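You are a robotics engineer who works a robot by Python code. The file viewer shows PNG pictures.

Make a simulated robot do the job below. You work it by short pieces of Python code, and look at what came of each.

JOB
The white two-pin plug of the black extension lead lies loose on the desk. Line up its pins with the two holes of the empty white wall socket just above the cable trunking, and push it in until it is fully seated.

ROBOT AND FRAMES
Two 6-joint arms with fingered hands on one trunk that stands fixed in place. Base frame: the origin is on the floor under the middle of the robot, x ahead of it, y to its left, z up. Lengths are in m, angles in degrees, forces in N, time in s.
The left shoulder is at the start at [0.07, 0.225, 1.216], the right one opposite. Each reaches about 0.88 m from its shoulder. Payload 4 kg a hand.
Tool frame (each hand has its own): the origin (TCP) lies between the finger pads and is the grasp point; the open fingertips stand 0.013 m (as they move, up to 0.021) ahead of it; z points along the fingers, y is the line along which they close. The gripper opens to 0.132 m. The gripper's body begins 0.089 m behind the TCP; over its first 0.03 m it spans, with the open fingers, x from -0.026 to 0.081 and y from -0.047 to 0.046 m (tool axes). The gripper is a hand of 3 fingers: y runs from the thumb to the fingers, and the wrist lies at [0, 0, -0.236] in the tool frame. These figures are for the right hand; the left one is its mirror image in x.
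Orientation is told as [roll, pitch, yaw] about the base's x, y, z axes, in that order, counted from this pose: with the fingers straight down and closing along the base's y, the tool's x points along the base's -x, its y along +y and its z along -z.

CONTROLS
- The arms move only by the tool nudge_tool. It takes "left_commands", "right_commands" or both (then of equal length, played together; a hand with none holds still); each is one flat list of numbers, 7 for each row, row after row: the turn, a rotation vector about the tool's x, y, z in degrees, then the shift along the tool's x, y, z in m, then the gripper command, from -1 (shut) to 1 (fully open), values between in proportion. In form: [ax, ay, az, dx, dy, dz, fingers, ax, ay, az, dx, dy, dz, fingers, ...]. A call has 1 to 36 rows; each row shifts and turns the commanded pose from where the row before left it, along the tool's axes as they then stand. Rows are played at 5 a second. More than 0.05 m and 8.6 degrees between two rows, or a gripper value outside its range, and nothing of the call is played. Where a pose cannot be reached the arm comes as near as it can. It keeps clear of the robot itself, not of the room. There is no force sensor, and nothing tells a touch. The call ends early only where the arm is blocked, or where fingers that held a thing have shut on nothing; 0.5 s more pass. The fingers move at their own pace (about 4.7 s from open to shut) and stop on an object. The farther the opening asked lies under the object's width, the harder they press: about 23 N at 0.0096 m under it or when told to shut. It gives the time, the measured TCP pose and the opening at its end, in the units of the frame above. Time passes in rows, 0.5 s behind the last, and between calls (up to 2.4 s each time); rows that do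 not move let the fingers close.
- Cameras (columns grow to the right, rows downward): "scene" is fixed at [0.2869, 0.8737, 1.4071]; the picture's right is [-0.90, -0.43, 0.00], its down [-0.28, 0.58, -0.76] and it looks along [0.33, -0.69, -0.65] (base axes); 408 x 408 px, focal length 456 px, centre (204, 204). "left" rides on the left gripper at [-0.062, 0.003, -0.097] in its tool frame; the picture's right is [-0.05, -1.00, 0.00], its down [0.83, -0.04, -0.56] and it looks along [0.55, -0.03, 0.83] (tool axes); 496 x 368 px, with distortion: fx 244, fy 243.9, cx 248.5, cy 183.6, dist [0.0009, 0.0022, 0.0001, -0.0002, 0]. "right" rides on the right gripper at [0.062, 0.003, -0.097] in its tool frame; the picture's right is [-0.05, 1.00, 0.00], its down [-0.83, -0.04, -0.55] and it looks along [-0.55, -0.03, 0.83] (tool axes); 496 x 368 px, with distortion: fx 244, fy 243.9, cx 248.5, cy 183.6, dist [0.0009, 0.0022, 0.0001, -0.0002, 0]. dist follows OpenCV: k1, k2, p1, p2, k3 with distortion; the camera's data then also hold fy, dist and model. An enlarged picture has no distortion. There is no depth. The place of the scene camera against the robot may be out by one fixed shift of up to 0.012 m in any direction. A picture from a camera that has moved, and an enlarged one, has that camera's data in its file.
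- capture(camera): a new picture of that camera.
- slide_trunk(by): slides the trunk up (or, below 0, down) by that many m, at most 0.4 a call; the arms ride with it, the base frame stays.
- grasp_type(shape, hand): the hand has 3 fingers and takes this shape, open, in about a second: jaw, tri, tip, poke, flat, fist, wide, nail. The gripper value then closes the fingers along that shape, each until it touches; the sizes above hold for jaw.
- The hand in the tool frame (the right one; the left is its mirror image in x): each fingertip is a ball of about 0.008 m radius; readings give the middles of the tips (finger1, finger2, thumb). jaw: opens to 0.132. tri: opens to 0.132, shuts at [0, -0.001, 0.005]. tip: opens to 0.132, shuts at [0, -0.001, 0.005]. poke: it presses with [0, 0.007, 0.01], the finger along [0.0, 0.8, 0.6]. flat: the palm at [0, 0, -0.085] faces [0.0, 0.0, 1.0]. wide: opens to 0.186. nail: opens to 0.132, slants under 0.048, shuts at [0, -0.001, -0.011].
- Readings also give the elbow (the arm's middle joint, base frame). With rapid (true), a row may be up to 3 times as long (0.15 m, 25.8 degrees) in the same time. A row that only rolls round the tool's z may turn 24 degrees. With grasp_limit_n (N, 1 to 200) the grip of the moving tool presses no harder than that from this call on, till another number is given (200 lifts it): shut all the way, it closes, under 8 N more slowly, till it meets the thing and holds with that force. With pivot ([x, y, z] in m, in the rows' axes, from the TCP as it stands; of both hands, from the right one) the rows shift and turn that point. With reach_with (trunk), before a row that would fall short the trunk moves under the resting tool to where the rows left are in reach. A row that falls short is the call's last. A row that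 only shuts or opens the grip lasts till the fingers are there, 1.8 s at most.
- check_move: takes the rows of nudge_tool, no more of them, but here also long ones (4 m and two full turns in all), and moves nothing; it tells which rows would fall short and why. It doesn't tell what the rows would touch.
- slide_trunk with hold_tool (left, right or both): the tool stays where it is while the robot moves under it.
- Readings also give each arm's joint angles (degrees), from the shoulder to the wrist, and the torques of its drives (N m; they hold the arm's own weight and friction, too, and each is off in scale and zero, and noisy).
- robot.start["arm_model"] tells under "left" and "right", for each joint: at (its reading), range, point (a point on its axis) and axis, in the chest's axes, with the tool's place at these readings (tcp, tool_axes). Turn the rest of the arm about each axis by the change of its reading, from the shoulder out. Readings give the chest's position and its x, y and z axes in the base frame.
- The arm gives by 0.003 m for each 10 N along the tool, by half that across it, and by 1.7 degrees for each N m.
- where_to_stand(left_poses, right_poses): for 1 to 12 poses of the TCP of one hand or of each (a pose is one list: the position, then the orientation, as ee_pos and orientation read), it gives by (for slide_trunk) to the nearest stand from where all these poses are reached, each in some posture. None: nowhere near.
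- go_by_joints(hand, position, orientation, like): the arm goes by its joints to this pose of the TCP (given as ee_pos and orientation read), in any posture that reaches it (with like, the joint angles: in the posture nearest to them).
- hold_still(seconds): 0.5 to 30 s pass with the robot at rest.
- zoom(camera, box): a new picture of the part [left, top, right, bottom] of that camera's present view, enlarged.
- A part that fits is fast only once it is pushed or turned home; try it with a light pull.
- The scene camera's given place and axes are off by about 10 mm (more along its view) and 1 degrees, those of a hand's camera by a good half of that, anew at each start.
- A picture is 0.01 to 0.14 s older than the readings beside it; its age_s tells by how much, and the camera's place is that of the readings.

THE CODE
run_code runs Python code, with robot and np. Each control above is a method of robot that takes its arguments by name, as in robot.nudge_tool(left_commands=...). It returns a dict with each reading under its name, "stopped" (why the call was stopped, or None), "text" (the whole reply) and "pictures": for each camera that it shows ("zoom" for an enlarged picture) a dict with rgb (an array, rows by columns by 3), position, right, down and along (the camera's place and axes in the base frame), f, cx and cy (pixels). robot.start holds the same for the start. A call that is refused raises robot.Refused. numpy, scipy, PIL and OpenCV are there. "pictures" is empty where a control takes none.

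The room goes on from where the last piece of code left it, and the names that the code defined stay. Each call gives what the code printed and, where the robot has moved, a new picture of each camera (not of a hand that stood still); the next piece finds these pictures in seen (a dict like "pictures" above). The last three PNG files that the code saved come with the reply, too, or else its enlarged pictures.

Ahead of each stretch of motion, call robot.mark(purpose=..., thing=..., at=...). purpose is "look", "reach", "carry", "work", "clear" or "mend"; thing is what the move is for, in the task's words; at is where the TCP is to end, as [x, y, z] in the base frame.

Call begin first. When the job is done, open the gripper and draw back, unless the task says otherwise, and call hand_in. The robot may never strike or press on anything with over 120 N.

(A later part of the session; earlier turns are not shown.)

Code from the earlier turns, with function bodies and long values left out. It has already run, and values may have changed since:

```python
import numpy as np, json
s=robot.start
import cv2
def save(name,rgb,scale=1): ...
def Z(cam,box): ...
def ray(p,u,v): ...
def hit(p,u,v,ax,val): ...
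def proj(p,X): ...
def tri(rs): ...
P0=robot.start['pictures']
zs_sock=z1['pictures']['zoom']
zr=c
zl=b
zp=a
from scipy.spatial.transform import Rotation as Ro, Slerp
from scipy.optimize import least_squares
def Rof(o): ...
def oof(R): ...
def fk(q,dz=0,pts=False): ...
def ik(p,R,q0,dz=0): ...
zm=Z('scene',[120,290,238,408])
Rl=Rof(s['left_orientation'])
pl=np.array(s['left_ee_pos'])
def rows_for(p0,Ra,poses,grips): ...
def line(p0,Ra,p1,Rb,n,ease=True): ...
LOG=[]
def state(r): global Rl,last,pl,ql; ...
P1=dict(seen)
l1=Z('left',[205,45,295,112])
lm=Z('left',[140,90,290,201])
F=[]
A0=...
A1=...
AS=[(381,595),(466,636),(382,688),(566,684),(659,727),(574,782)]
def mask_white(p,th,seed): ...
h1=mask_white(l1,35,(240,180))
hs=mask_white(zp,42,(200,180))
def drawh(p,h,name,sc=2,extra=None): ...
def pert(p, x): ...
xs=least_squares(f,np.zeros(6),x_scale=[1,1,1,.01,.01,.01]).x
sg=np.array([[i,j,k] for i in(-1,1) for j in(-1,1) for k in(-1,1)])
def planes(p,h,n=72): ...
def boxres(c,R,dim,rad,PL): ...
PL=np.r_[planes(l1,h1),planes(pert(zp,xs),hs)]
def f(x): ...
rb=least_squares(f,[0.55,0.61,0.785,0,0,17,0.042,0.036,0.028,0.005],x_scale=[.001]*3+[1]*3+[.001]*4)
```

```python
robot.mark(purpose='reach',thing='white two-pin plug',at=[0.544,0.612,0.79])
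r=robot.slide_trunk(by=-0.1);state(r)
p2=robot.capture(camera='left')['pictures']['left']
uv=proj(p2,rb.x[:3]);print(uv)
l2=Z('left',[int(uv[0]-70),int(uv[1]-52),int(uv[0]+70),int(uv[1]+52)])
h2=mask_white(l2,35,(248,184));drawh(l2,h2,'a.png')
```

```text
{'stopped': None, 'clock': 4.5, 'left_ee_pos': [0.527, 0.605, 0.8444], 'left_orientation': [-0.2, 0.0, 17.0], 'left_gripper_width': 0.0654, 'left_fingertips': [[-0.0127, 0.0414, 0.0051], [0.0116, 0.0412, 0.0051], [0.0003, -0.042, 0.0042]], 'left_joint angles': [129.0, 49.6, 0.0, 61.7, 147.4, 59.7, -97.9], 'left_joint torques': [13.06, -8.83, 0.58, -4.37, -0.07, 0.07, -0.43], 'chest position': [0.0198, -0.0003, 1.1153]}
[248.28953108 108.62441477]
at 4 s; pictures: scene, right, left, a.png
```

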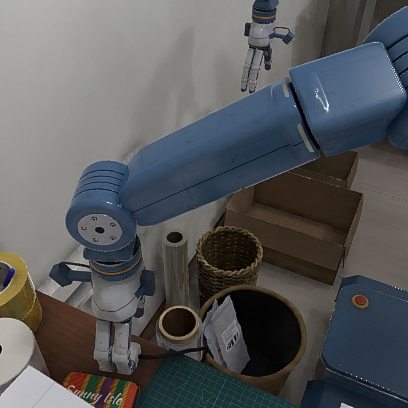

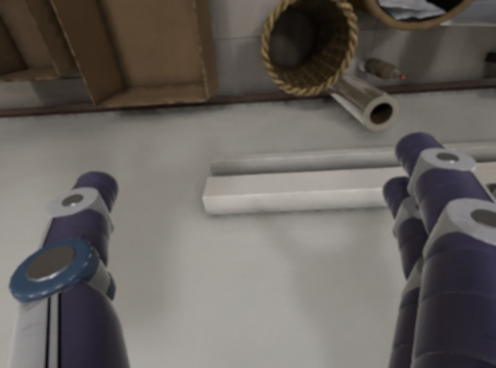

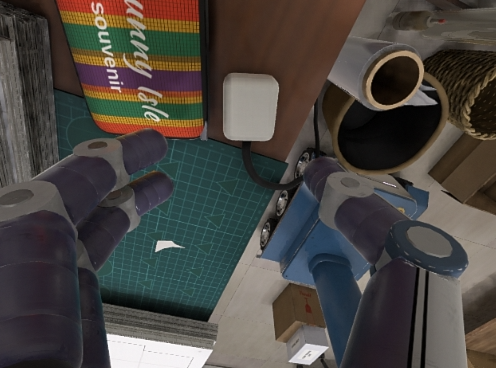

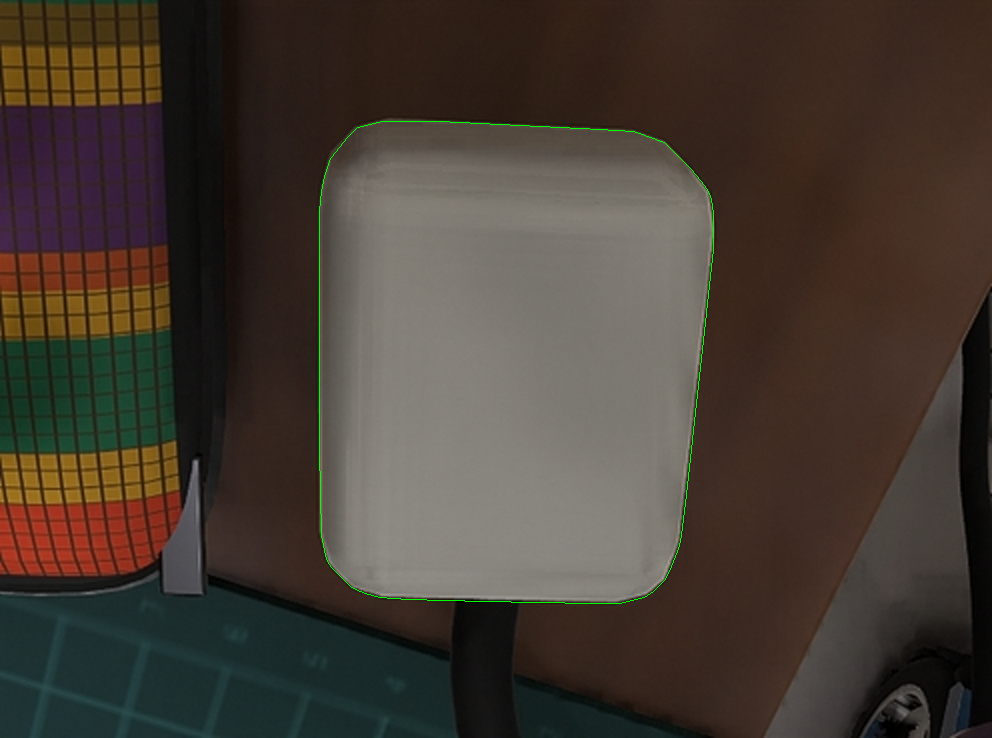

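```python
P2=dict(seen); st2=(pl.copy(),Rl.copy())
def fitbox(PLs,x0,free_shift=True):
    n=len(PLs)
    def f(x):
        o=[]
        for i,PL in enumerate(PLs):
            sh=x[10+3*i:13+3*i]
            o.append(boxres(x[:3]+sh,Rof(x[3:6]),x[6:9],x[9],PL)/0.0003)
            o.append(sh/[0.0005,0.001,0.002][i])
        return np.concatenate(o)
    return least_squares(f,np.r_[x0,np.zeros(3*n)],x_scale=[.001]*3+[1]*3+[.001]*(4+3*n))
rb2=fitbox([planes(l2,h2),planes(l1,h1),planes(pert(zp,xs),hs)],rb.x)
np.set_printoptions(suppress=True,precision=4,linewidth=150)
print(rb2.x,rb2.fun.std())
lf=Z('left',[110,90,360,275])
im=cv2.resize(np.ascontiguousarray((255*(lf['rgb']/255.)**0.7).astype(np.uint8)),None,fx=2,fy=2,interpolation=cv2.INTER_CUBIC)
def sphere_outline(p,c,r):
    v=c-p['position'];d=np.linalg.norm(v);v/=d;a=np.cross(v,p['down']);a/=np.linalg.norm(a);b=np.cross(v,a)
    t=np.linspace(0,2*np.pi,60);k=np.tan(np.arcsin(r/d))
    return proj(p,p['position']+v+k*(np.outer(np.cos(t),a)+np.outer(np.sin(t),b)))
for t in last['left_fingertips']:
    cv2.polylines(im,[np.round(sphere_outline(lf,pl+Rl@np.array(t),0.008)*2).astype(np.int32)],True,(0,255,0),1)
save('a.png',im)
print(Rl.T@(lf['position']-pl),Rl.T@lf['right'],Rl.T@lf['down'],Rl.T@lf['along'])
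lm2=Z('left',[110,140,290,273]);im=cv2.resize(np.ascontiguousarray((255*(lm2['rgb']/255.)**0.7).astype(np.uint8)),None,fx=2,fy=2,interpolation=cv2.INTER_CUBIC)
for X in F: cv2.circle(im,tuple(np.round(proj(lm2,X)*2).astype(int).tolist()),2,(255,0,0),-1)
save('b.png',im)
```

```text
[ 0.5433  0.6108  0.7786  3.3703  1.6555 16.6823  0.0402  0.0342  0.0243  0.0061 -0.0001 -0.0001 -0.0001 -0.0003  0.0004 -0.0004  0.0025 -0.0003
  0.0024] 0.2947793297754864
[-0.0654  0.0039 -0.0967] [-0.0508 -0.9987  0.0002] [ 0.8302 -0.0424 -0.5559] [ 0.5551 -0.0281  0.8312]
at 4 s; pictures: a.png, b.png
```

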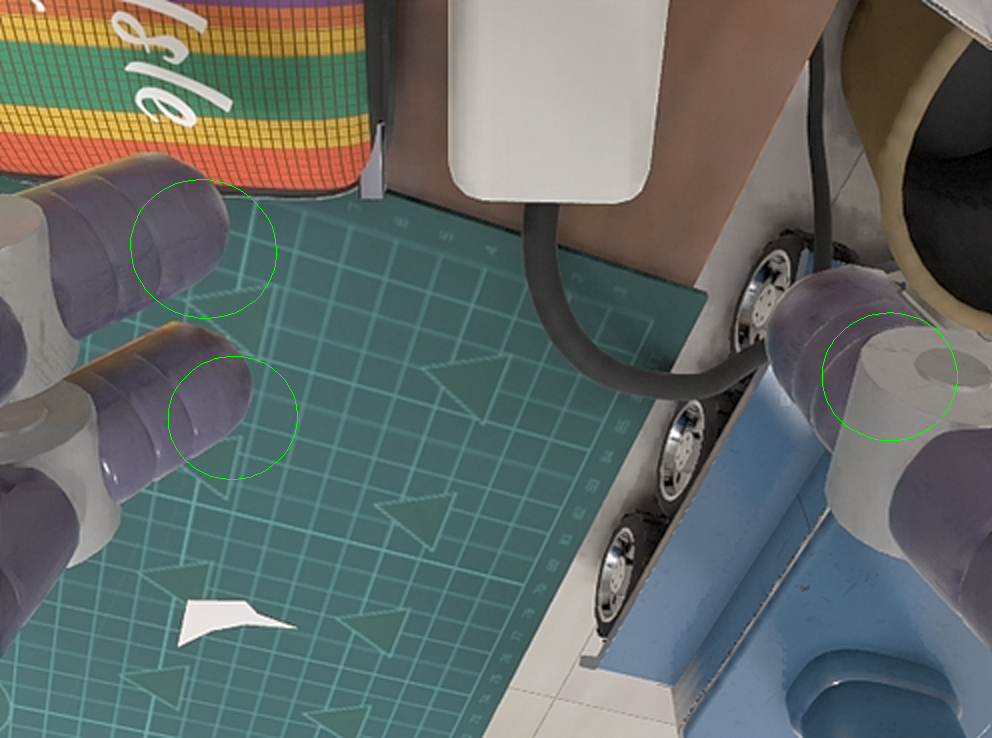

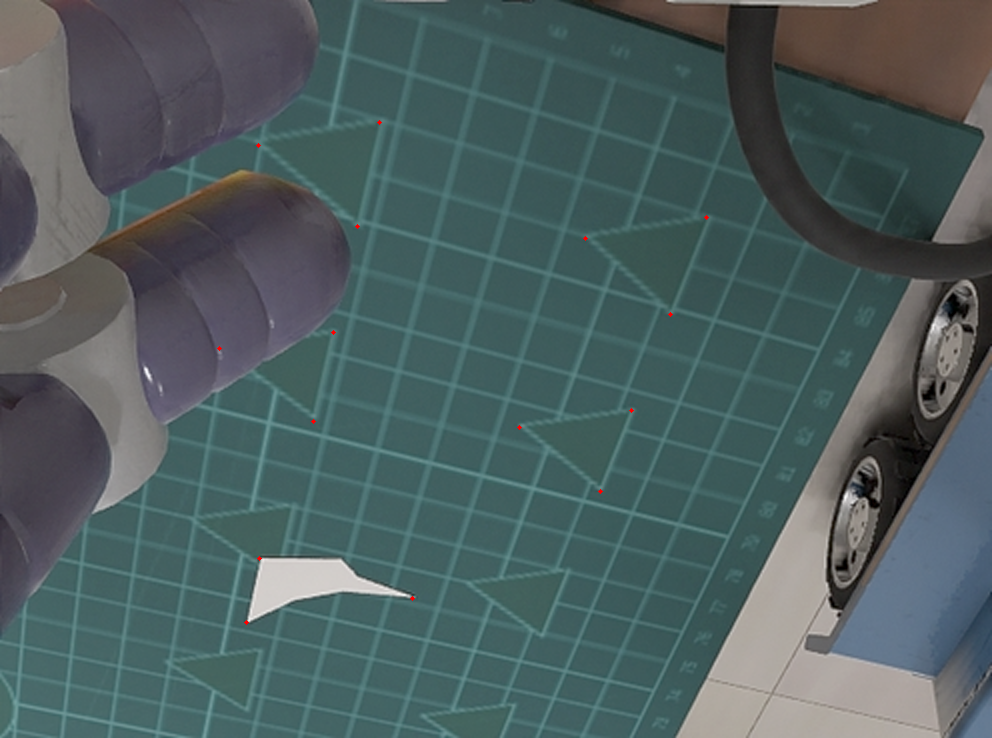

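```python
# camera->tool from given mount (averaged over readings)
def Cm(p): return np.stack([p['right'],p['down'],p['along']],1)
Rs=[Rof(s['left_orientation']).T@Cm(zl),Rof(LOG[0]['left_orientation']).T@Cm(l1),Rof(LOG[1]['left_orientation']).T@Cm(l2)]
RTC=Ro.from_matrix(Rs).mean().as_matrix();print(RTC.T,[Ro.from_matrix(a@RTC.T).as_rotvec(degrees=True) for a in Rs])
tTC=np.array([-0.062,0.003,-0.097])
def toolpose(p):
    R=Ro.from_matrix(Cm(p)@RTC.T).as_matrix();return p['position']-R@tTC,R
for p in (zl,l1,l2): print(toolpose(p)[0],oof(toolpose(p)[1]))
# refine the mat marks by template matching in a rectified view
def rect(p,X,half=0.009,res=0.0002):
    g=np.arange(-half,half+1e-9,res);gx,gy=np.meshgrid(g,g)
    uv=proj(p,np.stack([X[0]+gx,X[1]+gy,np.full_like(gx,0.7532)],-1))-0.5
    return cv2.remap(p['rgb'][...,1].astype(np.float32),uv[...,0].astype(np.float32),uv[...,1].astype(np.float32),cv2.INTER_CUBIC)
OBS=[]
for i,X in enumerate(F):
    X0=np.r_[X[:2],0.7532];T=rect(lm,X0,0.007);o=[(lm,proj(lm,X0))]
    for p in (zl,lm2):
        I=rect(p,X0,0.009);cc=cv2.matchTemplate(I,T,cv2.TM_CCOEFF_NORMED);_,mx,_,(u,v)=cv2.minMaxLoc(cc)
        if mx<0.7 or min(u,v)==0 or max(u,v)==cc.shape[0]-1: continue
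        du=0.5*(cc[v,u-1]-cc[v,u+1])/(cc[v,u-1]-2*cc[v,u]+cc[v,u+1]);dv=0.5*(cc[v-1,u]-cc[v+1,u])/(cc[v-1,u]-2*cc[v,u]+cc[v+1,u])
        o.append((p,proj(p,X0+[(u+du-10)*0.0002,(v+dv-10)*0.0002,0])))
    if len(o)>1: OBS.append((X,o))
print([len(o) for _,o in OBS])
pt2,Rt2=toolpose(lf)
tips=np.array([[-0.012,0.0412,0.005],[0.012,0.0412,0.005],[0,-0.042,0.004]]);tobs=np.array([(157,224),(188,384),(836,333)])/2
def f(x):
    o=[]
    for i,(X,ob) in enumerate(OBS):
        X=np.r_[x[7+2*i:9+2*i],x[6]]
        for p,uv in ob: o.append((proj(pert(p,x[:6]),X)-uv)/0.4)
    o.append(((proj(pert(lf,x[:6]),pt2+tips@Rt2.T)-tobs)/[2,4]).ravel())
    o+= [x[:3]/0.5,x[3:6]/0.005]
    return np.concatenate(o)
x0=np.r_[np.zeros(6),0.753,np.concatenate([X[:2] for X,_ in OBS])]
ba=least_squares(f,x0,x_scale=[1]*3+[.001]*(len(x0)-3));xl=ba.x[:6];print(ba.x[:7],ba.fun[-12:],ba.fun[:-12].std(),RTC@xl[3:])
print(np.sqrt(np.diag(np.linalg.inv(ba.jac.T@ba.jac)))[:7])
F2=[hit(pert(lm,xl),b_[0]/2,b_[1]/2,2,ba.x[6]) for b_ in A1]
def f(x):
    p=pert(zm,x)
    return np.r_[np.concatenate([(proj(p,X)*2-a_)/4 for X,a_ in zip(F2,AS)]),x[:3]/1,x[3:]/0.012]
xs=least_squares(f,np.zeros(6),x_scale=[1,1,1,.01,.01,.01]).x;print(xs)
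rb2=fitbox([planes(pert(l2,xl),h2),planes(pert(l1,xl),h1),planes(pert(zp,xs),hs)],rb.x);print(rb2.x,rb2.fun.std())
```

```text
[[-0.0519 -0.9986 -0.0004]
 [ 0.8309 -0.043  -0.5547]
 [ 0.5539 -0.0292  0.8321]] [array([-0.0186, -0.0166, -0.0679]), array([ 0.0498, -0.0659,  0.0052]), array([-0.0312,  0.0825,  0.0627])]
[0.4296 0.4992 0.9251] [0.1201 1.2833 0.0679]
[0.53   0.6067 0.9435] [-0.3498 -0.0659 16.7952]
[0.5298 0.607  0.8442] [-0.1688  0.0823 16.937 ]
[3, 3, 3, 3, 3, 3, 3, 3, 3, 3, 3, 2, 3, 3, 3]
[ 0.024   0.054   0.3173  0.005   0.002  -0.0022  0.7539] [-0.1027 -0.9901  0.2236  0.0962  0.6938  0.2716  0.0479  0.1081  0.6346  1.0092  0.4085 -0.4494] 0.2934479388484349 [ 0.0002 -0.0051 -0.003 ]
[0.0432 0.0412 0.0555 0.0003 0.0006 0.0008 0.0008]
[-0.9323 -0.2838 -0.5023 -0.0012  0.0105 -0.0005]
[ 0.5445  0.6054  0.7806  3.1084  1.6952 16.4664  0.0404  0.0343  0.0244  0.0061 -0.0001 -0.      0.     -0.0001  0.0001 -0.0007  0.002  -0.0001
  0.0022] 0.28893838477904993
at 4 s; pictures: none, as the robot has not moved
```

```python
def now():
    p=robot.capture(camera='left')['pictures']['left'];return toolpose(p)
pc,Rc=now()
Rg=Rof([2.5,1.0,16.5]); pg=rb2.x[:3]+Rg@np.array([0,0.0004,-0.0065]);print(pg)
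n=8;L=line(pc,Rc,pg,Rg,n)
L2=[]
for p,R in L:
    u=(p[2]-pc[2])/(pg[2]-pc[2]);w=1-(1-u)**2
    L2.append((np.r_[pc[:2]+(pg-pc)[:2]*w,p[2]],R))
robot.mark(purpose='reach',thing='white two-pin plug',at=pg.round(4).tolist())
r=robot.nudge_tool(left_commands=rows_for(pc,Rc,L2,[-0.24]*n));state(r)
pc,Rc=now();print(pc,oof(Rc))
l3=Z('left',[130,90,360,261]);save('a.png',l3['rgb'],2)
s3=Z('scene',[80,310,170,400]);save('b.png',s3['rgb'],2)
```

```text
[0.5446 0.6055 0.7871]
{'stopped': None, 'clock': 7.0, 'left_ee_pos': [0.542, 0.6024, 0.7873], 'left_orientation': [2.3, 0.8, 16.4], 'left_gripper_width': 0.0496, 'left_fingertips': [[-0.0121, 0.0323, 0.0048], [0.0115, 0.0322, 0.0045], [0.0005, -0.0338, 0.0028]], 'left_joint angles': [115.5, 44.5, 0.0, 54.8, 156.5, 55.4, -101.5], 'left_joint torques': [14.25, -4.93, 1.06, -4.41, -0.36, 0.32, -0.38], 'chest position': [0.0203, -0.0002, 1.1153]}
[0.5433 0.6065 0.7867] [ 2.2283  0.98   16.4529]
at 7 s; pictures: scene, left, a.png, b.png
```

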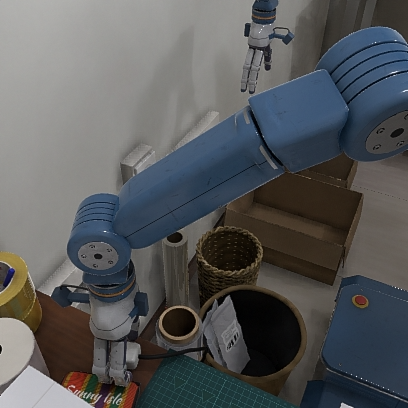

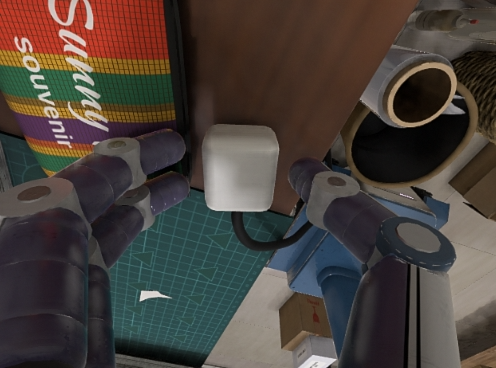

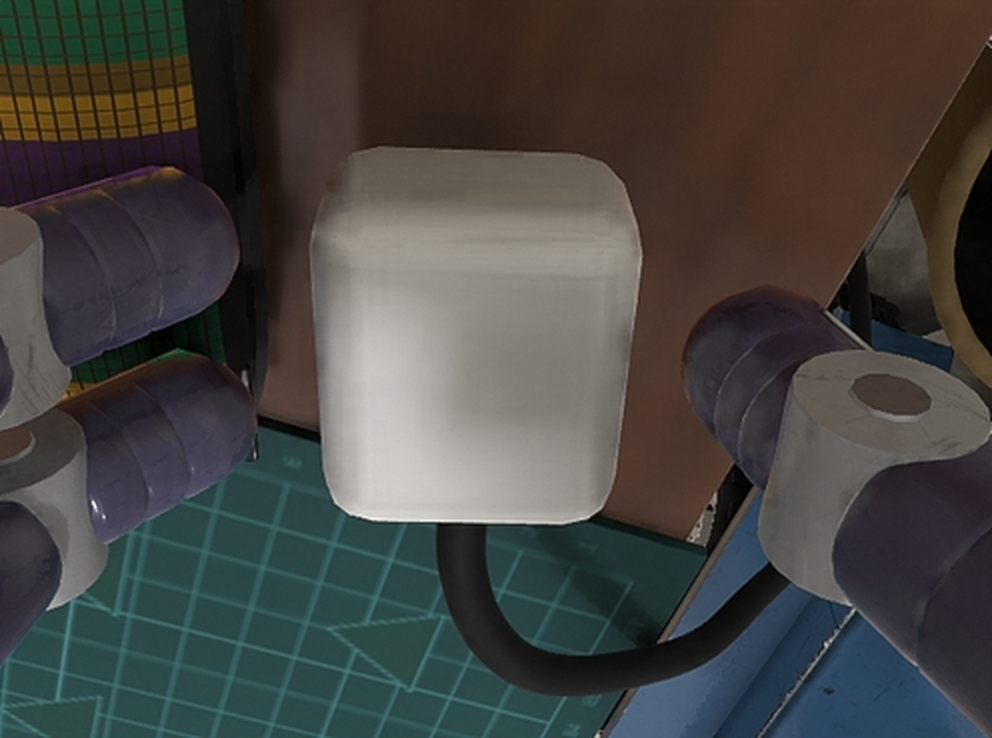

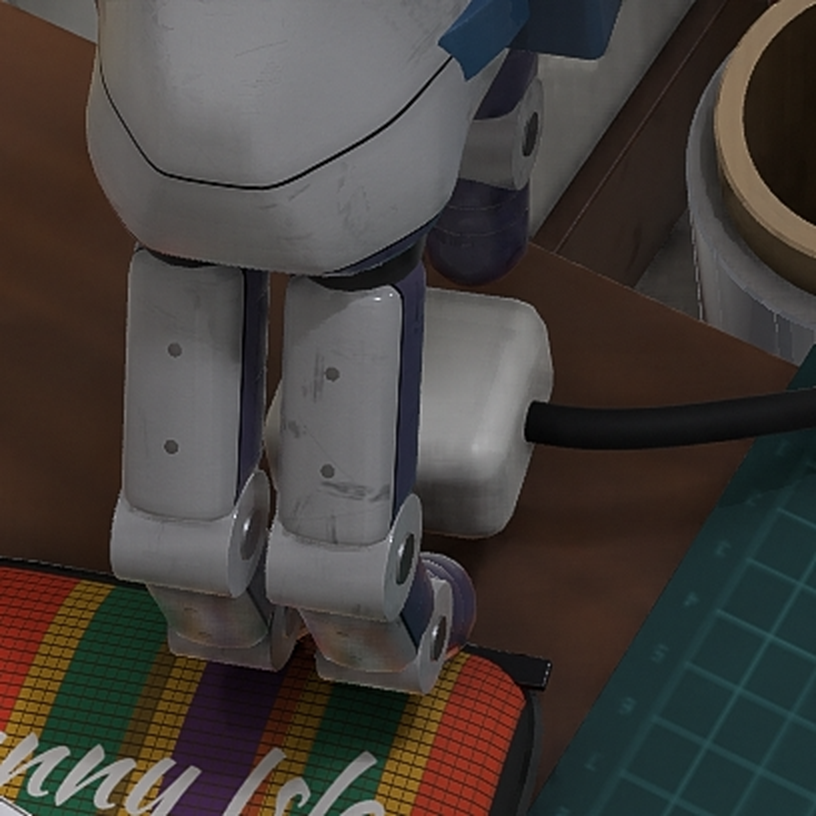

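```python
h3m=np.array([(380,147),(355,152),(330,175),(312,228),(310,255),(324,480),(333,503),(350,517),(372,521),(555,525),(588,519),(604,507),(613,485),(642,260),(639,232),(624,185),(603,163),(575,153)])/2-0.5
def fitbox2(PLs,x0,sig):
    n=len(PLs)
    def f(x):
        o=[]
        for i,PL in enumerate(PLs):
            sh=x[10+3*i:13+3*i]
            o.append(boxres(x[:3]+sh,Rof(x[3:6]),x[6:9],x[9],PL)/0.0003)
            o.append(sh/sig[i])
        return np.concatenate(o)
    return least_squares(f,np.r_[x0[:10],np.zeros(3*n)],x_scale=[.001]*3+[1]*3+[.001]*(4+3*n))
rb3=fitbox2([planes(pert(l3,xl),h3m),planes(pert(l2,xl),h2),planes(pert(l1,xl),h1),planes(pert(zp,xs),hs)],rb2.x,[.0003,.0003,.0003,.002]);print(rb3.x,rb3.fun.std())
print('plug in tool',Rc.T@(rb3.x[:3]-pc),Ro.from_matrix(Rc.T@Rof(rb3.x[3:6])).as_rotvec(degrees=True))
def box_outline(p,c,R,dim,rad):
    V=c+(sg*(np.array(dim)/2-rad))@R.T
    pts=np.concatenate([sphere_outline(p,v,rad) for v in V]).astype(np.float32)
    return cv2.convexHull(pts)[:,0,:]
drawh(l3,h3m,'a.png',extra=box_outline(pert(l3,xl),rb3.x[:3],Rof(rb3.x[3:6]),rb3.x[6:9],rb3.x[9]))
im=cv2.resize(np.ascontiguousarray(s3['rgb']),None,fx=2,fy=2,interpolation=cv2.INTER_CUBIC)
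for t in last['left_fingertips']:
    cv2.polylines(im,[np.round(sphere_outline(pert(s3,xs),pc+Rc@np.array(t),0.008)*2).astype(np.int32)],True,(0,255,0),1)
cv2.polylines(im,[np.round(box_outline(pert(s3,xs),rb3.x[:3],Rof(rb3.x[3:6]),rb3.x[6:9],rb3.x[9])*2).astype(np.int32)],True,(255,0,0),1)
save('b.png',im)
```

```text
[ 0.5445  0.6056  0.7819  3.4081  1.8326 16.4445  0.04    0.034   0.0244  0.006  -0.0004  0.0001  0.0002  0.0002 -0.0001 -0.0001  0.0002 -0.
 -0.0001  0.0009  0.0008  0.0036] 0.33366938139695373
plug in tool [-0.001  -0.0014  0.0048] [-1.18    0.8512  0.0503]
at 7 s; pictures: a.png, b.png
```

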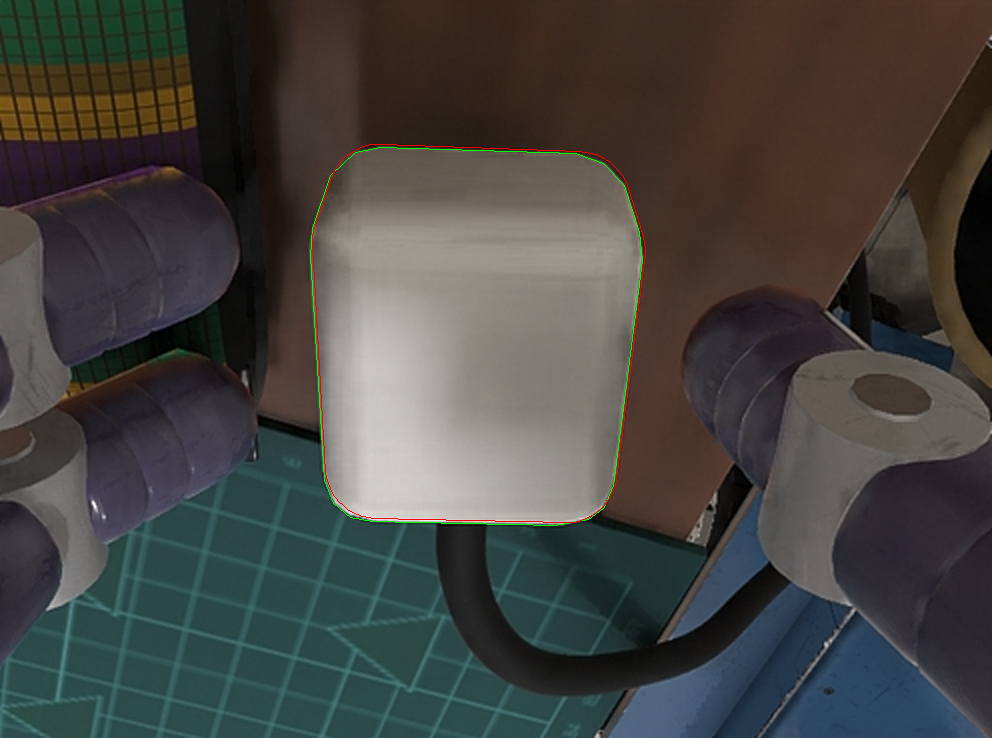

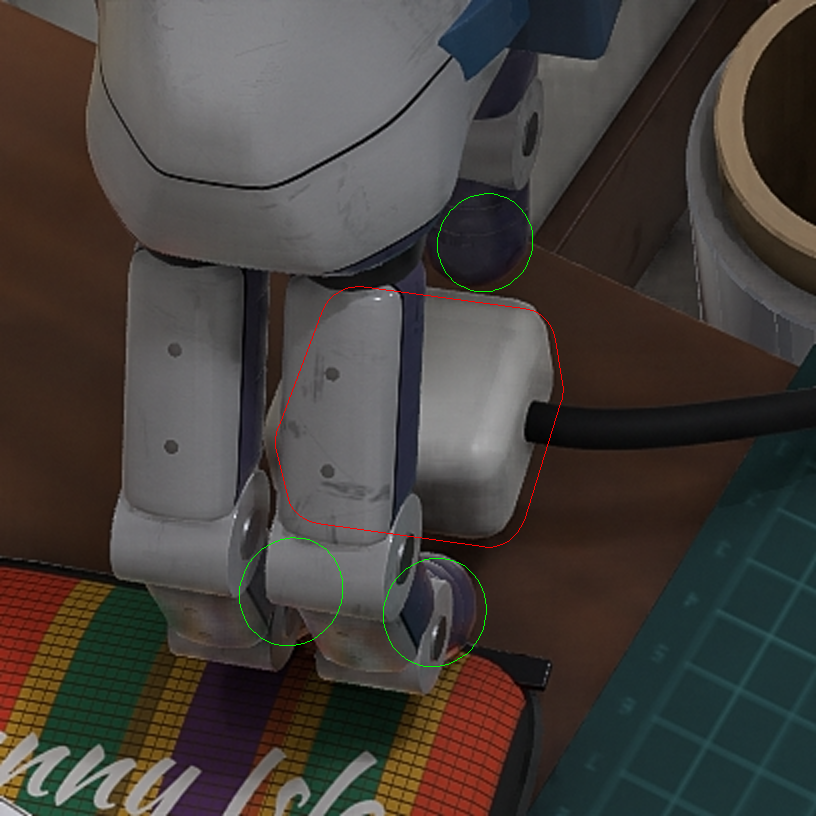

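```python
r=robot.nudge_tool(left_commands=[0,0,0,-0.001,-0.0007,-0.0005,-1, 0,0,0,0,0,0,-1]);state(r)
pc,Rc=now();print(pc,oof(Rc))
l4=Z('left',[130,90,360,261]);save('a.png',l4['rgb'],2)
s4=Z('scene',[80,310,170,400]);save('b.png',s4['rgb'],2)
```

```text
{'stopped': None, 'clock': 7.9, 'left_ee_pos': [0.5416, 0.6038, 0.7863], 'left_orientation': [2.3, 0.9, 16.4], 'left_gripper_width': 0.0324, 'left_fingertips': [[-0.0118, 0.0239, 0.0041], [0.0117, 0.0235, 0.0049], [0.0002, -0.026, 0.0045]], 'left_joint angles': [115.5, 44.4, 0.0, 54.7, 156.5, 55.6, -101.4], 'left_joint torques': [15.1, -4.45, 1.08, -5.84, -0.2, 0.23, -0.5], 'chest position': [0.0224, -0.0009, 1.1153]}
[0.5437 0.6054 0.7866] [ 2.3172  0.9777 16.5164]
at 8 s; pictures: scene, left, a.png, b.png
```

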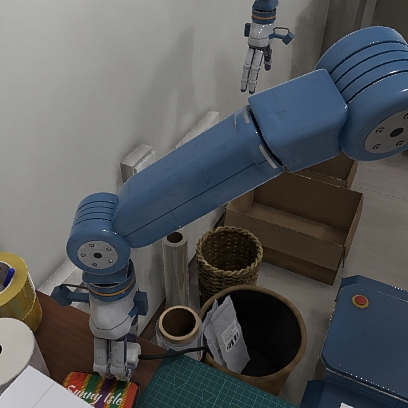

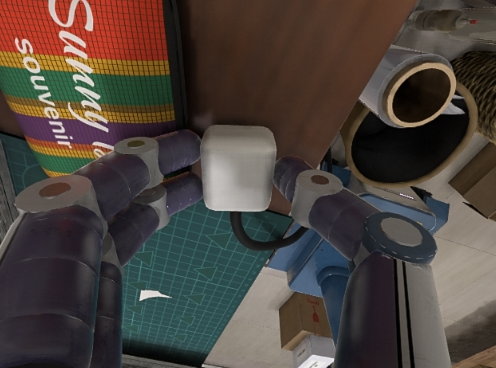

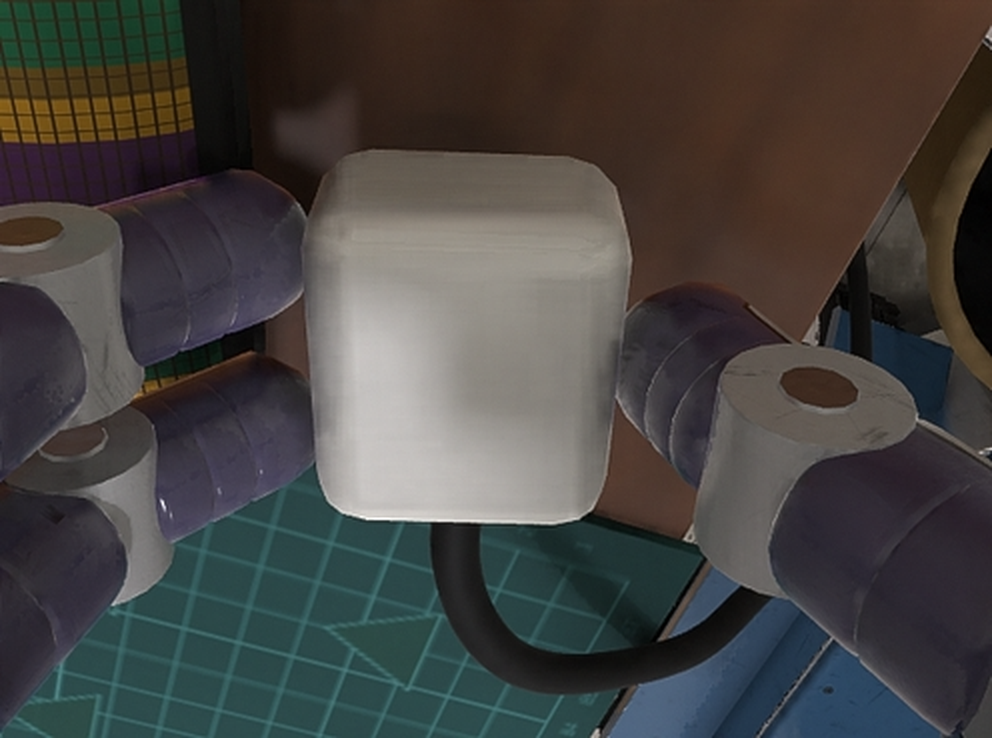

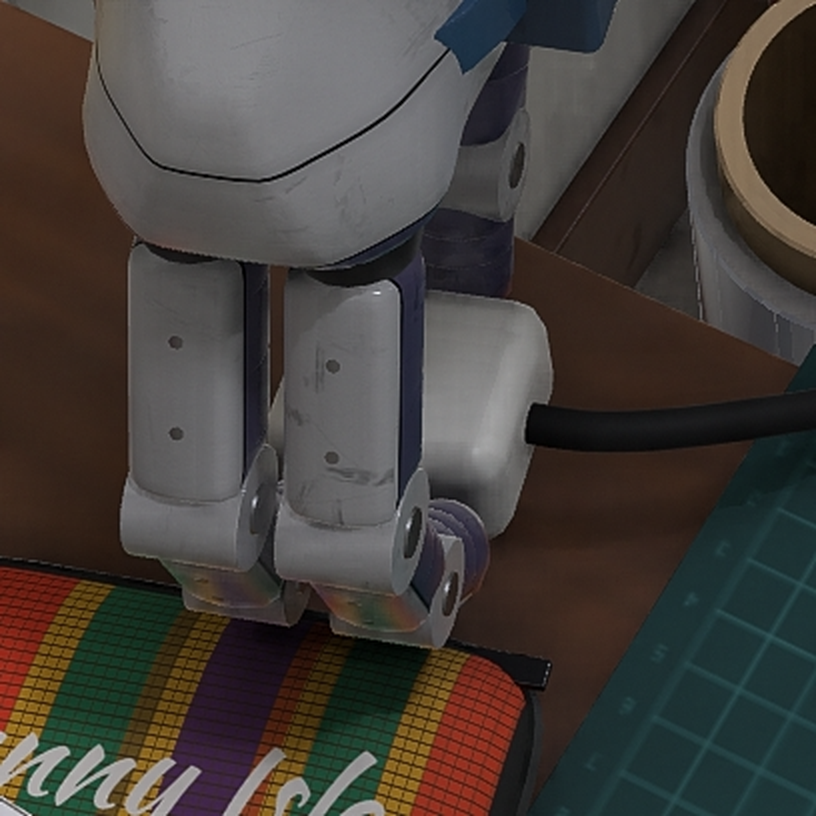

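```python
P4=dict(seen)
L0,L1_,L2_,L4=[pert(p['left'],xl) for p in (P0,P1,P2,P4)];S0=pert(P0['scene'],xs)
print('big roll',tri([ray(L1_,367.5,67.5),ray(L2_,395,79),ray(L4,421,93),ray(S0,178,322)]))
print('thin roll',tri([ray(S0,174.5,237),ray(P0['right'],363,99)]))
print('hole',tri([ray(pert(zs_sock,xs),253,213.5),ray(zr,992/2,427/2)]))
for X in [0.76,0.77,0.78,0.79,0.80]: print(X,hit(pert(zs_sock,xs),253,213.5,0,X),hit(pert(zs_sock,xs),232,235.5,0,X))
c1=np.array([(520,280),(550,287),(580,284),(597,281),(604,262),(605,230),(605,200),(606,170),(603,145),(598,127)])/2
c0=np.array([(380,62),(420,68),(470,70),(505,79),(520,64),(529,42),(524,0)])/2
c0d=np.concatenate([np.linspace(c0[i],c0[i+1],30) for i in range(len(c0)-1)])
for uv in c1:
    rs=[tri([ray(L1_,*uv),ray(L0,*w)]) for w in c0d];e=np.array([x[1][0] for x in rs])
    idx=[i for i in range(1,len(e)-1) if e[i]<e[i-1] and e[i]<=e[i+1] and e[i]<0.002]
    print(uv,[rs[i][0].round(3) for i in idx],'floor',hit(L1_,*uv,2,0.003).round(3))
save('a.png',(255*(P1['left']['rgb'][0:184,248:496]/255.)**0.7),4)
save('b.png',(255*(P0['right']['rgb'][0:184,248:496]/255.)**0.7),4)
a=Z('right',[346,0,496,111]);save('c.png',255*(a['rgb']/255.)**0.7,2)
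print(hit(P0['right'],470,53,2,0.02),hit(P0['right'],495,57,2,0.02))
```

```text
big roll (array([0.5972, 0.3688, 0.5185]), [np.float64(0.002685465509743853), np.float64(0.001129854561529265), np.float64(0.0004897923037990769), np.float64(0.0020504170643622795)])
thin roll (array([0.7764, 0.052 , 0.4214]), [np.float64(0.005953440182698109), np.float64(0.005953440182698045)])
hole (array([0.7913, 0.1345, 0.7184]), [np.float64(0.0027480874263943337), np.float64(0.0027480874263944265)])
0.76 [0.76   0.1838 0.7647] [0.76   0.2019 0.7648]
0.77 [0.77   0.1692 0.7514] [0.77   0.1876 0.7514]
0.78 [0.78   0.1545 0.738 ] [0.78   0.1733 0.7381]
0.79 [0.79   0.1398 0.7247] [0.79   0.159  0.7247]
0.8 [0.8    0.1252 0.7113] [0.8    0.1447 0.7113]
[260. 140.] [] floor [0.184 0.412 0.003]
[275.  143.5] [array([0.476, 0.543, 0.748])] floor [0.191 0.34  0.003]
[290. 142.] [array([0.474, 0.515, 0.717])] floor [0.221 0.278 0.003]
[298.5 140.5] [array([0.468, 0.491, 0.682])] floor [0.241 0.244 0.003]
[302. 131.] [array([0.474, 0.481, 0.647])] floor [0.287 0.249 0.003]
[302.5 115. ] [array([0.485, 0.472, 0.585]), array([0.486, 0.473, 0.587])] floor [0.354 0.28  0.003]
[302.5 100. ] [array([0.505, 0.475, 0.553])] floor [0.411 0.309 0.003]
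[303.  85.] [] floor [0.465 0.333 0.003]
[301.5  72.5] [] floor [0.505 0.36  0.003]
[299.   63.5] [] floor [0.531 0.384 0.003]
[0.7357 0.5878 0.02  ] [0.754  0.6866 0.02  ]
at 8 s; pictures: a.png, b.png, c.png
```

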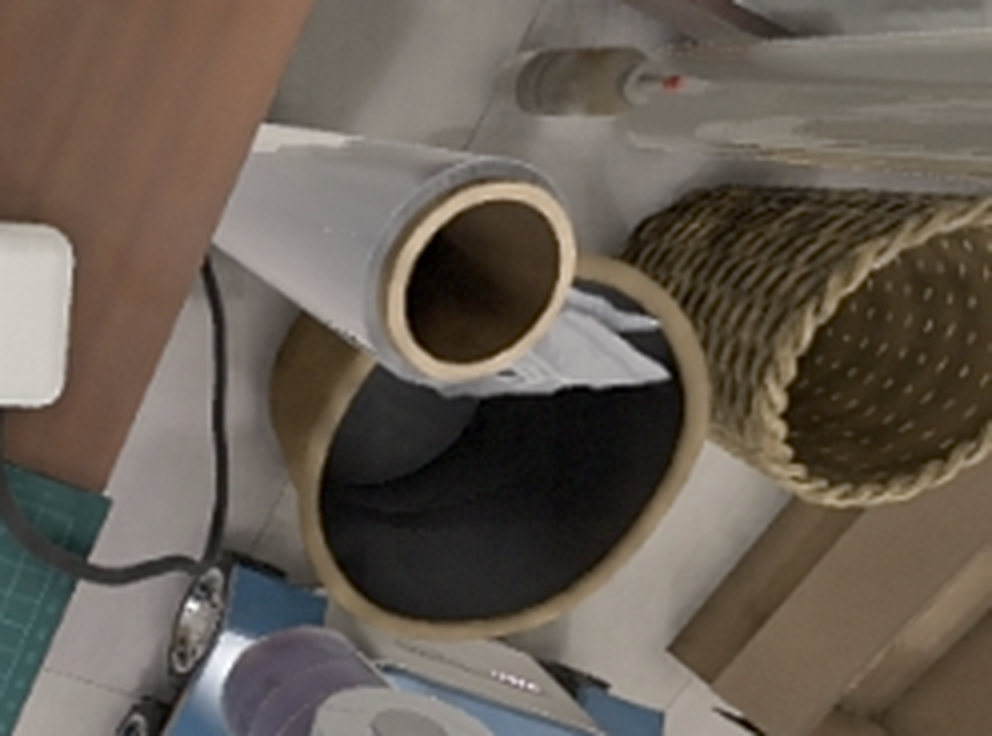

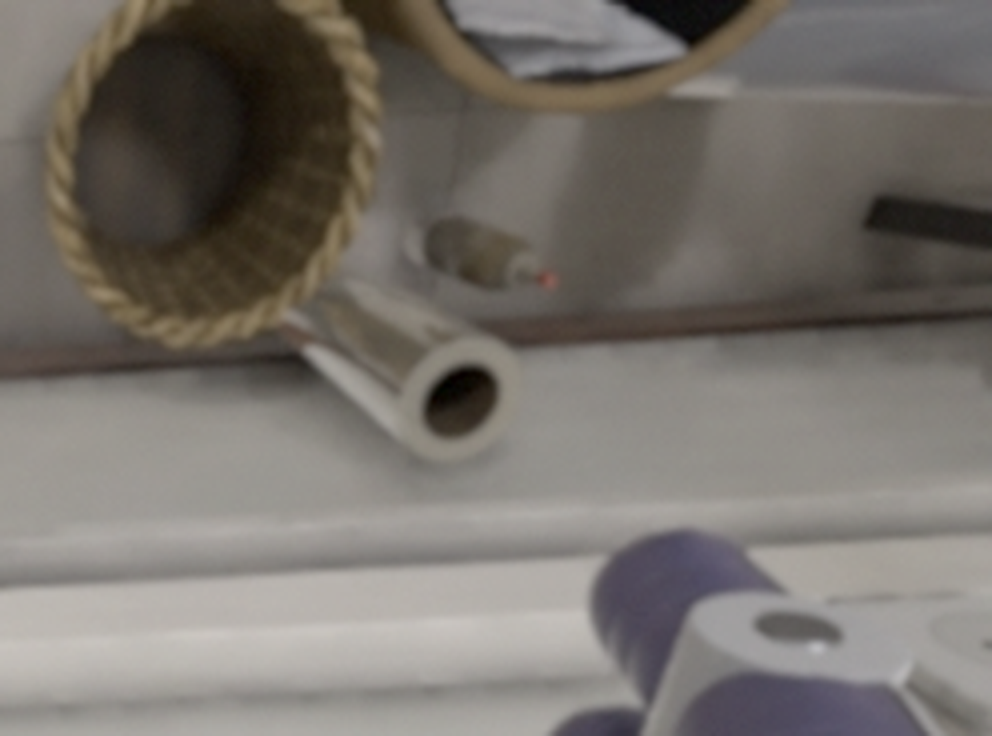

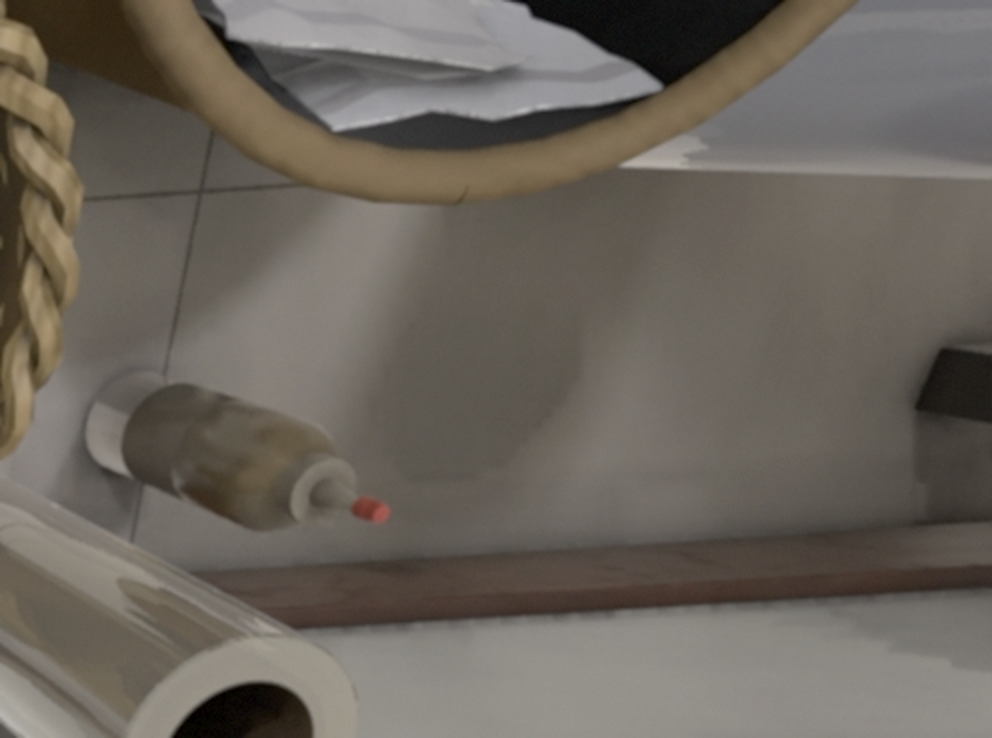

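```python
save('a.png',(255*(P2['left']['rgb'][40:224,220:468]/255.)**0.6),4)
a=Z('left',[220,60,468,244]);save('b.png',255*(a['rgb']/255.)**0.6,2)
for uv in c1[5:]:
    print(uv,[ (z,hit(L1_,*uv,2,z)[:2].round(3).tolist(),((proj(L2_,hit(L1_,*uv,2,z))-[220,40])*4).round().tolist()) for z in (0.2,0.4,0.5,0.55,0.6,0.65)])
```

```text
[302.5 115. ] [(0.2, [0.398, 0.345], [357.0, 339.0]), (0.4, [0.444, 0.411], [366.0, 353.0]), (0.5, [0.466, 0.444], [373.0, 365.0]), (0.55, [0.478, 0.46], [378.0, 373.0]), (0.6, [0.489, 0.477], [384.0, 383.0]), (0.65, [0.5, 0.493], [392.0, 397.0])]
[302.5 100. ] [(0.2, [0.445, 0.368], [358.0, 274.0]), (0.4, [0.479, 0.429], [367.0, 286.0]), (0.5, [0.496, 0.459], [375.0, 297.0]), (0.55, [0.505, 0.474], [380.0, 304.0]), (0.6, [0.513, 0.489], [387.0, 313.0]), (0.65, [0.522, 0.504], [395.0, 325.0])]
[303.  85.] [(0.2, [0.489, 0.388], [362.0, 208.0]), (0.4, [0.512, 0.444], [371.0, 218.0]), (0.5, [0.524, 0.472], [379.0, 227.0]), (0.55, [0.53, 0.486], [385.0, 233.0]), (0.6, [0.536, 0.5], [392.0, 241.0]), (0.65, [0.542, 0.514], [401.0, 252.0])]
[301.5  72.5] [(0.2, [0.521, 0.41], [356.0, 153.0]), (0.4, [0.537, 0.46], [366.0, 161.0]), (0.5, [0.545, 0.486], [374.0, 169.0]), (0.55, [0.549, 0.498], [379.0, 174.0]), (0.6, [0.553, 0.511], [386.0, 181.0]), (0.65, [0.558, 0.524], [396.0, 189.0])]
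[299.   63.5] [(0.2, [0.542, 0.429], [346.0, 113.0]), (0.4, [0.553, 0.475], [355.0, 120.0]), (0.5, [0.559, 0.498], [363.0, 126.0]), (0.55, [0.562, 0.509], [368.0, 131.0]), (0.6, [0.564, 0.521], [375.0, 136.0]), (0.65, [0.567, 0.532], [385.0, 144.0])]
at 8 s; pictures: a.png, b.png
```

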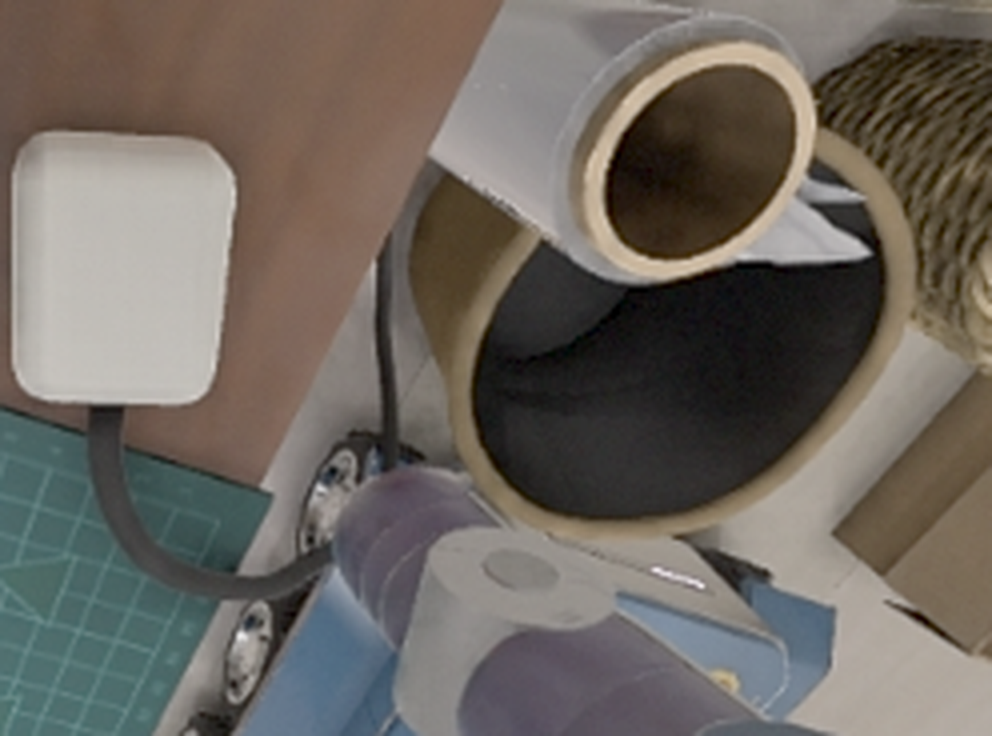

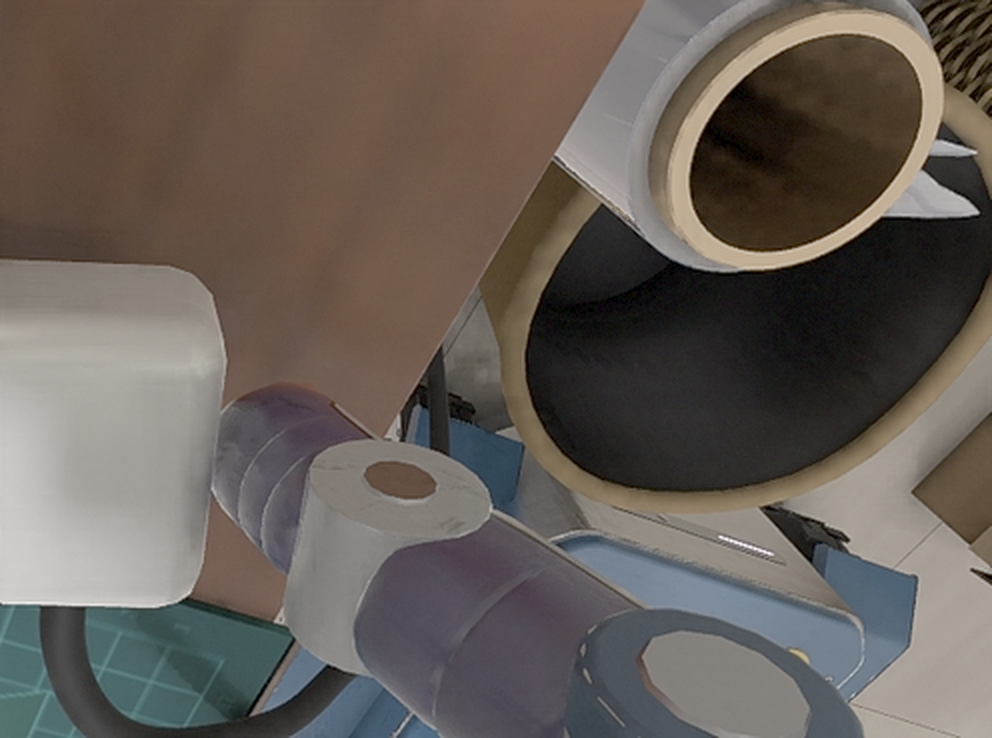

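```python
M=s['arm_model']['left']
cp=np.array(s['chest position'])
off=pc-fk(ql,-0.1)[0];print(off);cp=cp+off
from scipy.special import comb
def bez(P,t):
    P=np.array(P,float);n=len(P)-1
    return sum(comb(n,i)*(1-t)**(n-i)*t**i*P[i] for i in range(n+1))
def sm(t): t=np.clip(t,0,1);return t*t*(3-2*t)
pe=np.array([0.69,0.146,0.735]);Re=Rof([0,-90,0])
def carry(n,sw,t0=0.08,t1=1.0):
    sl=Slerp([0,1],Ro.from_matrix([Rc,Re]));L=[]
    for i in range(1,n+1):
        t=i/n;t=0.5*t+0.5*sm(t)
        p=bez([pc,pc+[0,0,0.14],[0.60,0.42,0.90],[0.66,0.16,0.80],pe],t)
        u=np.clip((t-t0)/(t1-t0),0,1);u=0.5*u+0.5*sm(u)
        R=sl(u).as_matrix()@Ro.from_rotvec([sw*np.sin(np.pi*u)**2,0,0],degrees=True).as_matrix()
        L.append((p,R))
    return L
for sw in (0,10,20):
    L=carry(30,sw);q=np.array(ql);Q=[q]
    for p,R in L:
        q,e=ik(p,R,q,-0.1);Q.append(q)
    Q=np.array(Q);print(sw,np.abs(np.diff(Q,axis=0)).max(0).round(1),Q.min(0).round(),Q.max(0).round())
    if sw==10:
        for (p,R),q in zip(L,Q[1:]): print(p.round(3),R[:,2].round(2),q.round())
    print(robot.check_move(left_commands=rows_for(pc,Rc,L,[-1]*30))['text'])
```

```text
[ 0.0163  0.0008 -0.0112]
0 [ 5.4  8.1  0.   5.8 30.4  9.8 33.5] [  85.  -12.    0.   54.   -2.   20. -101.] [149.  50.   0. 119. 156.  85.  94.]
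every row is in reach
left fingertips at the last pose, as now bent (base frame): [[0.695, 0.168, 0.747], [0.695, 0.168, 0.723], [0.694, 0.119, 0.735]]
10 [ 6.   9.5  0.   5.4 51.8 12.6 54.1] [  85.  -12.    0.   54.  -19.   12. -101.] [151.  56.   0. 117. 156.  85.  94.]
[0.544 0.605 0.797] [-0.03  0.03 -1.  ] [ 116.   44.    0.   54.  156.   58. -101.]
[0.544 0.604 0.807] [-0.03  0.03 -1.  ] [ 118.   44.    0.   55.  155.   59. -100.]
[0.545 0.601 0.818] [-0.03  0.03 -1.  ] [120.  44.   0.  56. 153.  60. -99.]
[0.546 0.597 0.83 ] [-0.02  0.04 -1.  ] [123.  44.   0.  58. 152.  60. -98.]
[0.548 0.59  0.84 ] [ 0.01  0.04 -1.  ] [126.  45.   0.  62. 149.  58. -96.]
[0.551 0.581 0.85 ] [ 0.05  0.04 -1.  ] [130.  46.   0.  66. 146.  56. -93.]
[0.554 0.57  0.859] [ 0.09  0.04 -0.99] [135.  47.   0.  71. 142.  53. -90.]
[0.558 0.556 0.866] [ 0.15  0.03 -0.99] [139.  48.   0.  76. 139.  50. -87.]
[0.563 0.54  0.871] [ 0.21  0.03 -0.98] [142.  50.   0.  81. 135.  46. -84.]
[0.568 0.521 0.875] [ 0.28  0.01 -0.96] [146.  52.   0.  87. 130.  42. -80.]
[0.574 0.499 0.876] [ 0.35 -0.01 -0.94] [149.  53.   0.  92. 125.  37. -75.]
[0.581 0.476 0.876] [ 0.43 -0.03 -0.9 ] [150.  55.   0.  97. 119.  31. -70.]
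[0.588 0.45  0.874] [ 0.51 -0.05 -0.86] [151.  56.   0. 102. 110.  24. -61.]
[0.595 0.424 0.87 ] [ 0.58 -0.07 -0.81] [150.  55.   0. 107.  94.  17. -46.]
[0.603 0.396 0.864] [ 0.65 -0.09 -0.75] [147.  52.   0. 111.  56.  12.  -7.]
[0.611 0.368 0.857] [ 0.71 -0.09 -0.69] [142.  47.   0. 114.   4.  15.  47.]
[0.619 0.339 0.849] [ 0.77 -0.09 -0.63] [137.  40.   0. 116. -15.  27.  70.]
[0.627 0.312 0.84 ] [ 0.82 -0.08 -0.56] [131.  31.   0. 117. -19.  39.  80.]
[0.635 0.285 0.83 ] [ 0.87 -0.07 -0.5 ] [125.  21.   0. 117. -16.  51.  86.]
[0.642 0.26  0.819] [ 0.9  -0.05 -0.43] [119.  12.   0. 116. -11.  60.  90.]
[0.649 0.238 0.809] [ 0.93 -0.03 -0.36] [114.   4.   0. 113.  -5.  67.  92.]
[0.656 0.217 0.798] [ 0.95 -0.01 -0.3 ] [110.  -2.   0. 110.   0.  73.  93.]
[0.662 0.199 0.788] [ 0.97 -0.   -0.24] [106.  -6.   0. 106.   5.  76.  94.]
[0.668 0.184 0.778] [ 0.98  0.   -0.19] [102.  -9.   0. 101.   8.  79.  93.]
[0.673 0.172 0.769] [ 0.99  0.01 -0.14] [ 98. -10.   0.  97.  11.  81.  92.]
[0.678 0.162 0.76 ] [ 0.99  0.01 -0.1 ] [ 95. -11.   0.  93.  12.  83.  91.]
[0.682 0.155 0.752] [ 1.    0.01 -0.07] [ 92. -12.   0.  89.  12.  84.  90.]
[0.685 0.15  0.746] [ 1.    0.01 -0.04] [ 89. -12.   0.  86.  12.  85.  89.]
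[0.688 0.148 0.74 ] [ 1.    0.   -0.02] [ 87. -12.   0.  83.  12.  85.  89.]
[0.69  0.146 0.735] [ 1. -0. -0.] [ 85. -12.   0.  80.  12.  85.  88.]
every row is in reach
left fingertips at the last pose, as now bent (base frame): [[0.695, 0.168, 0.747], [0.695, 0.168, 0.723], [0.694, 0.119, 0.735]]
20 [ 6.  10.3  0.   4.9  8.8 14.2  7.8] [  85.  -12.    0.   54.  126.  -85. -101.] [152.  61.   0. 115. 192.  60. -82.]
left hand would fall short: row 15, 16, 17, 18, 23, 24, 25, 26, 28 (row 15: joint 4 at its end (1 is at the shoulder); short by 0.01 m and 2.0 degrees; another posture of the arm reaches the last pose; with reach_with the robot looks for a place from which the rows are in reach)
left fingertips at the last pose, as now bent (base frame): [[0.695, 0.168, 0.747], [0.695, 0.168, 0.723], [0.694, 0.119, 0.735]]
at 8 s; pictures: scene
```

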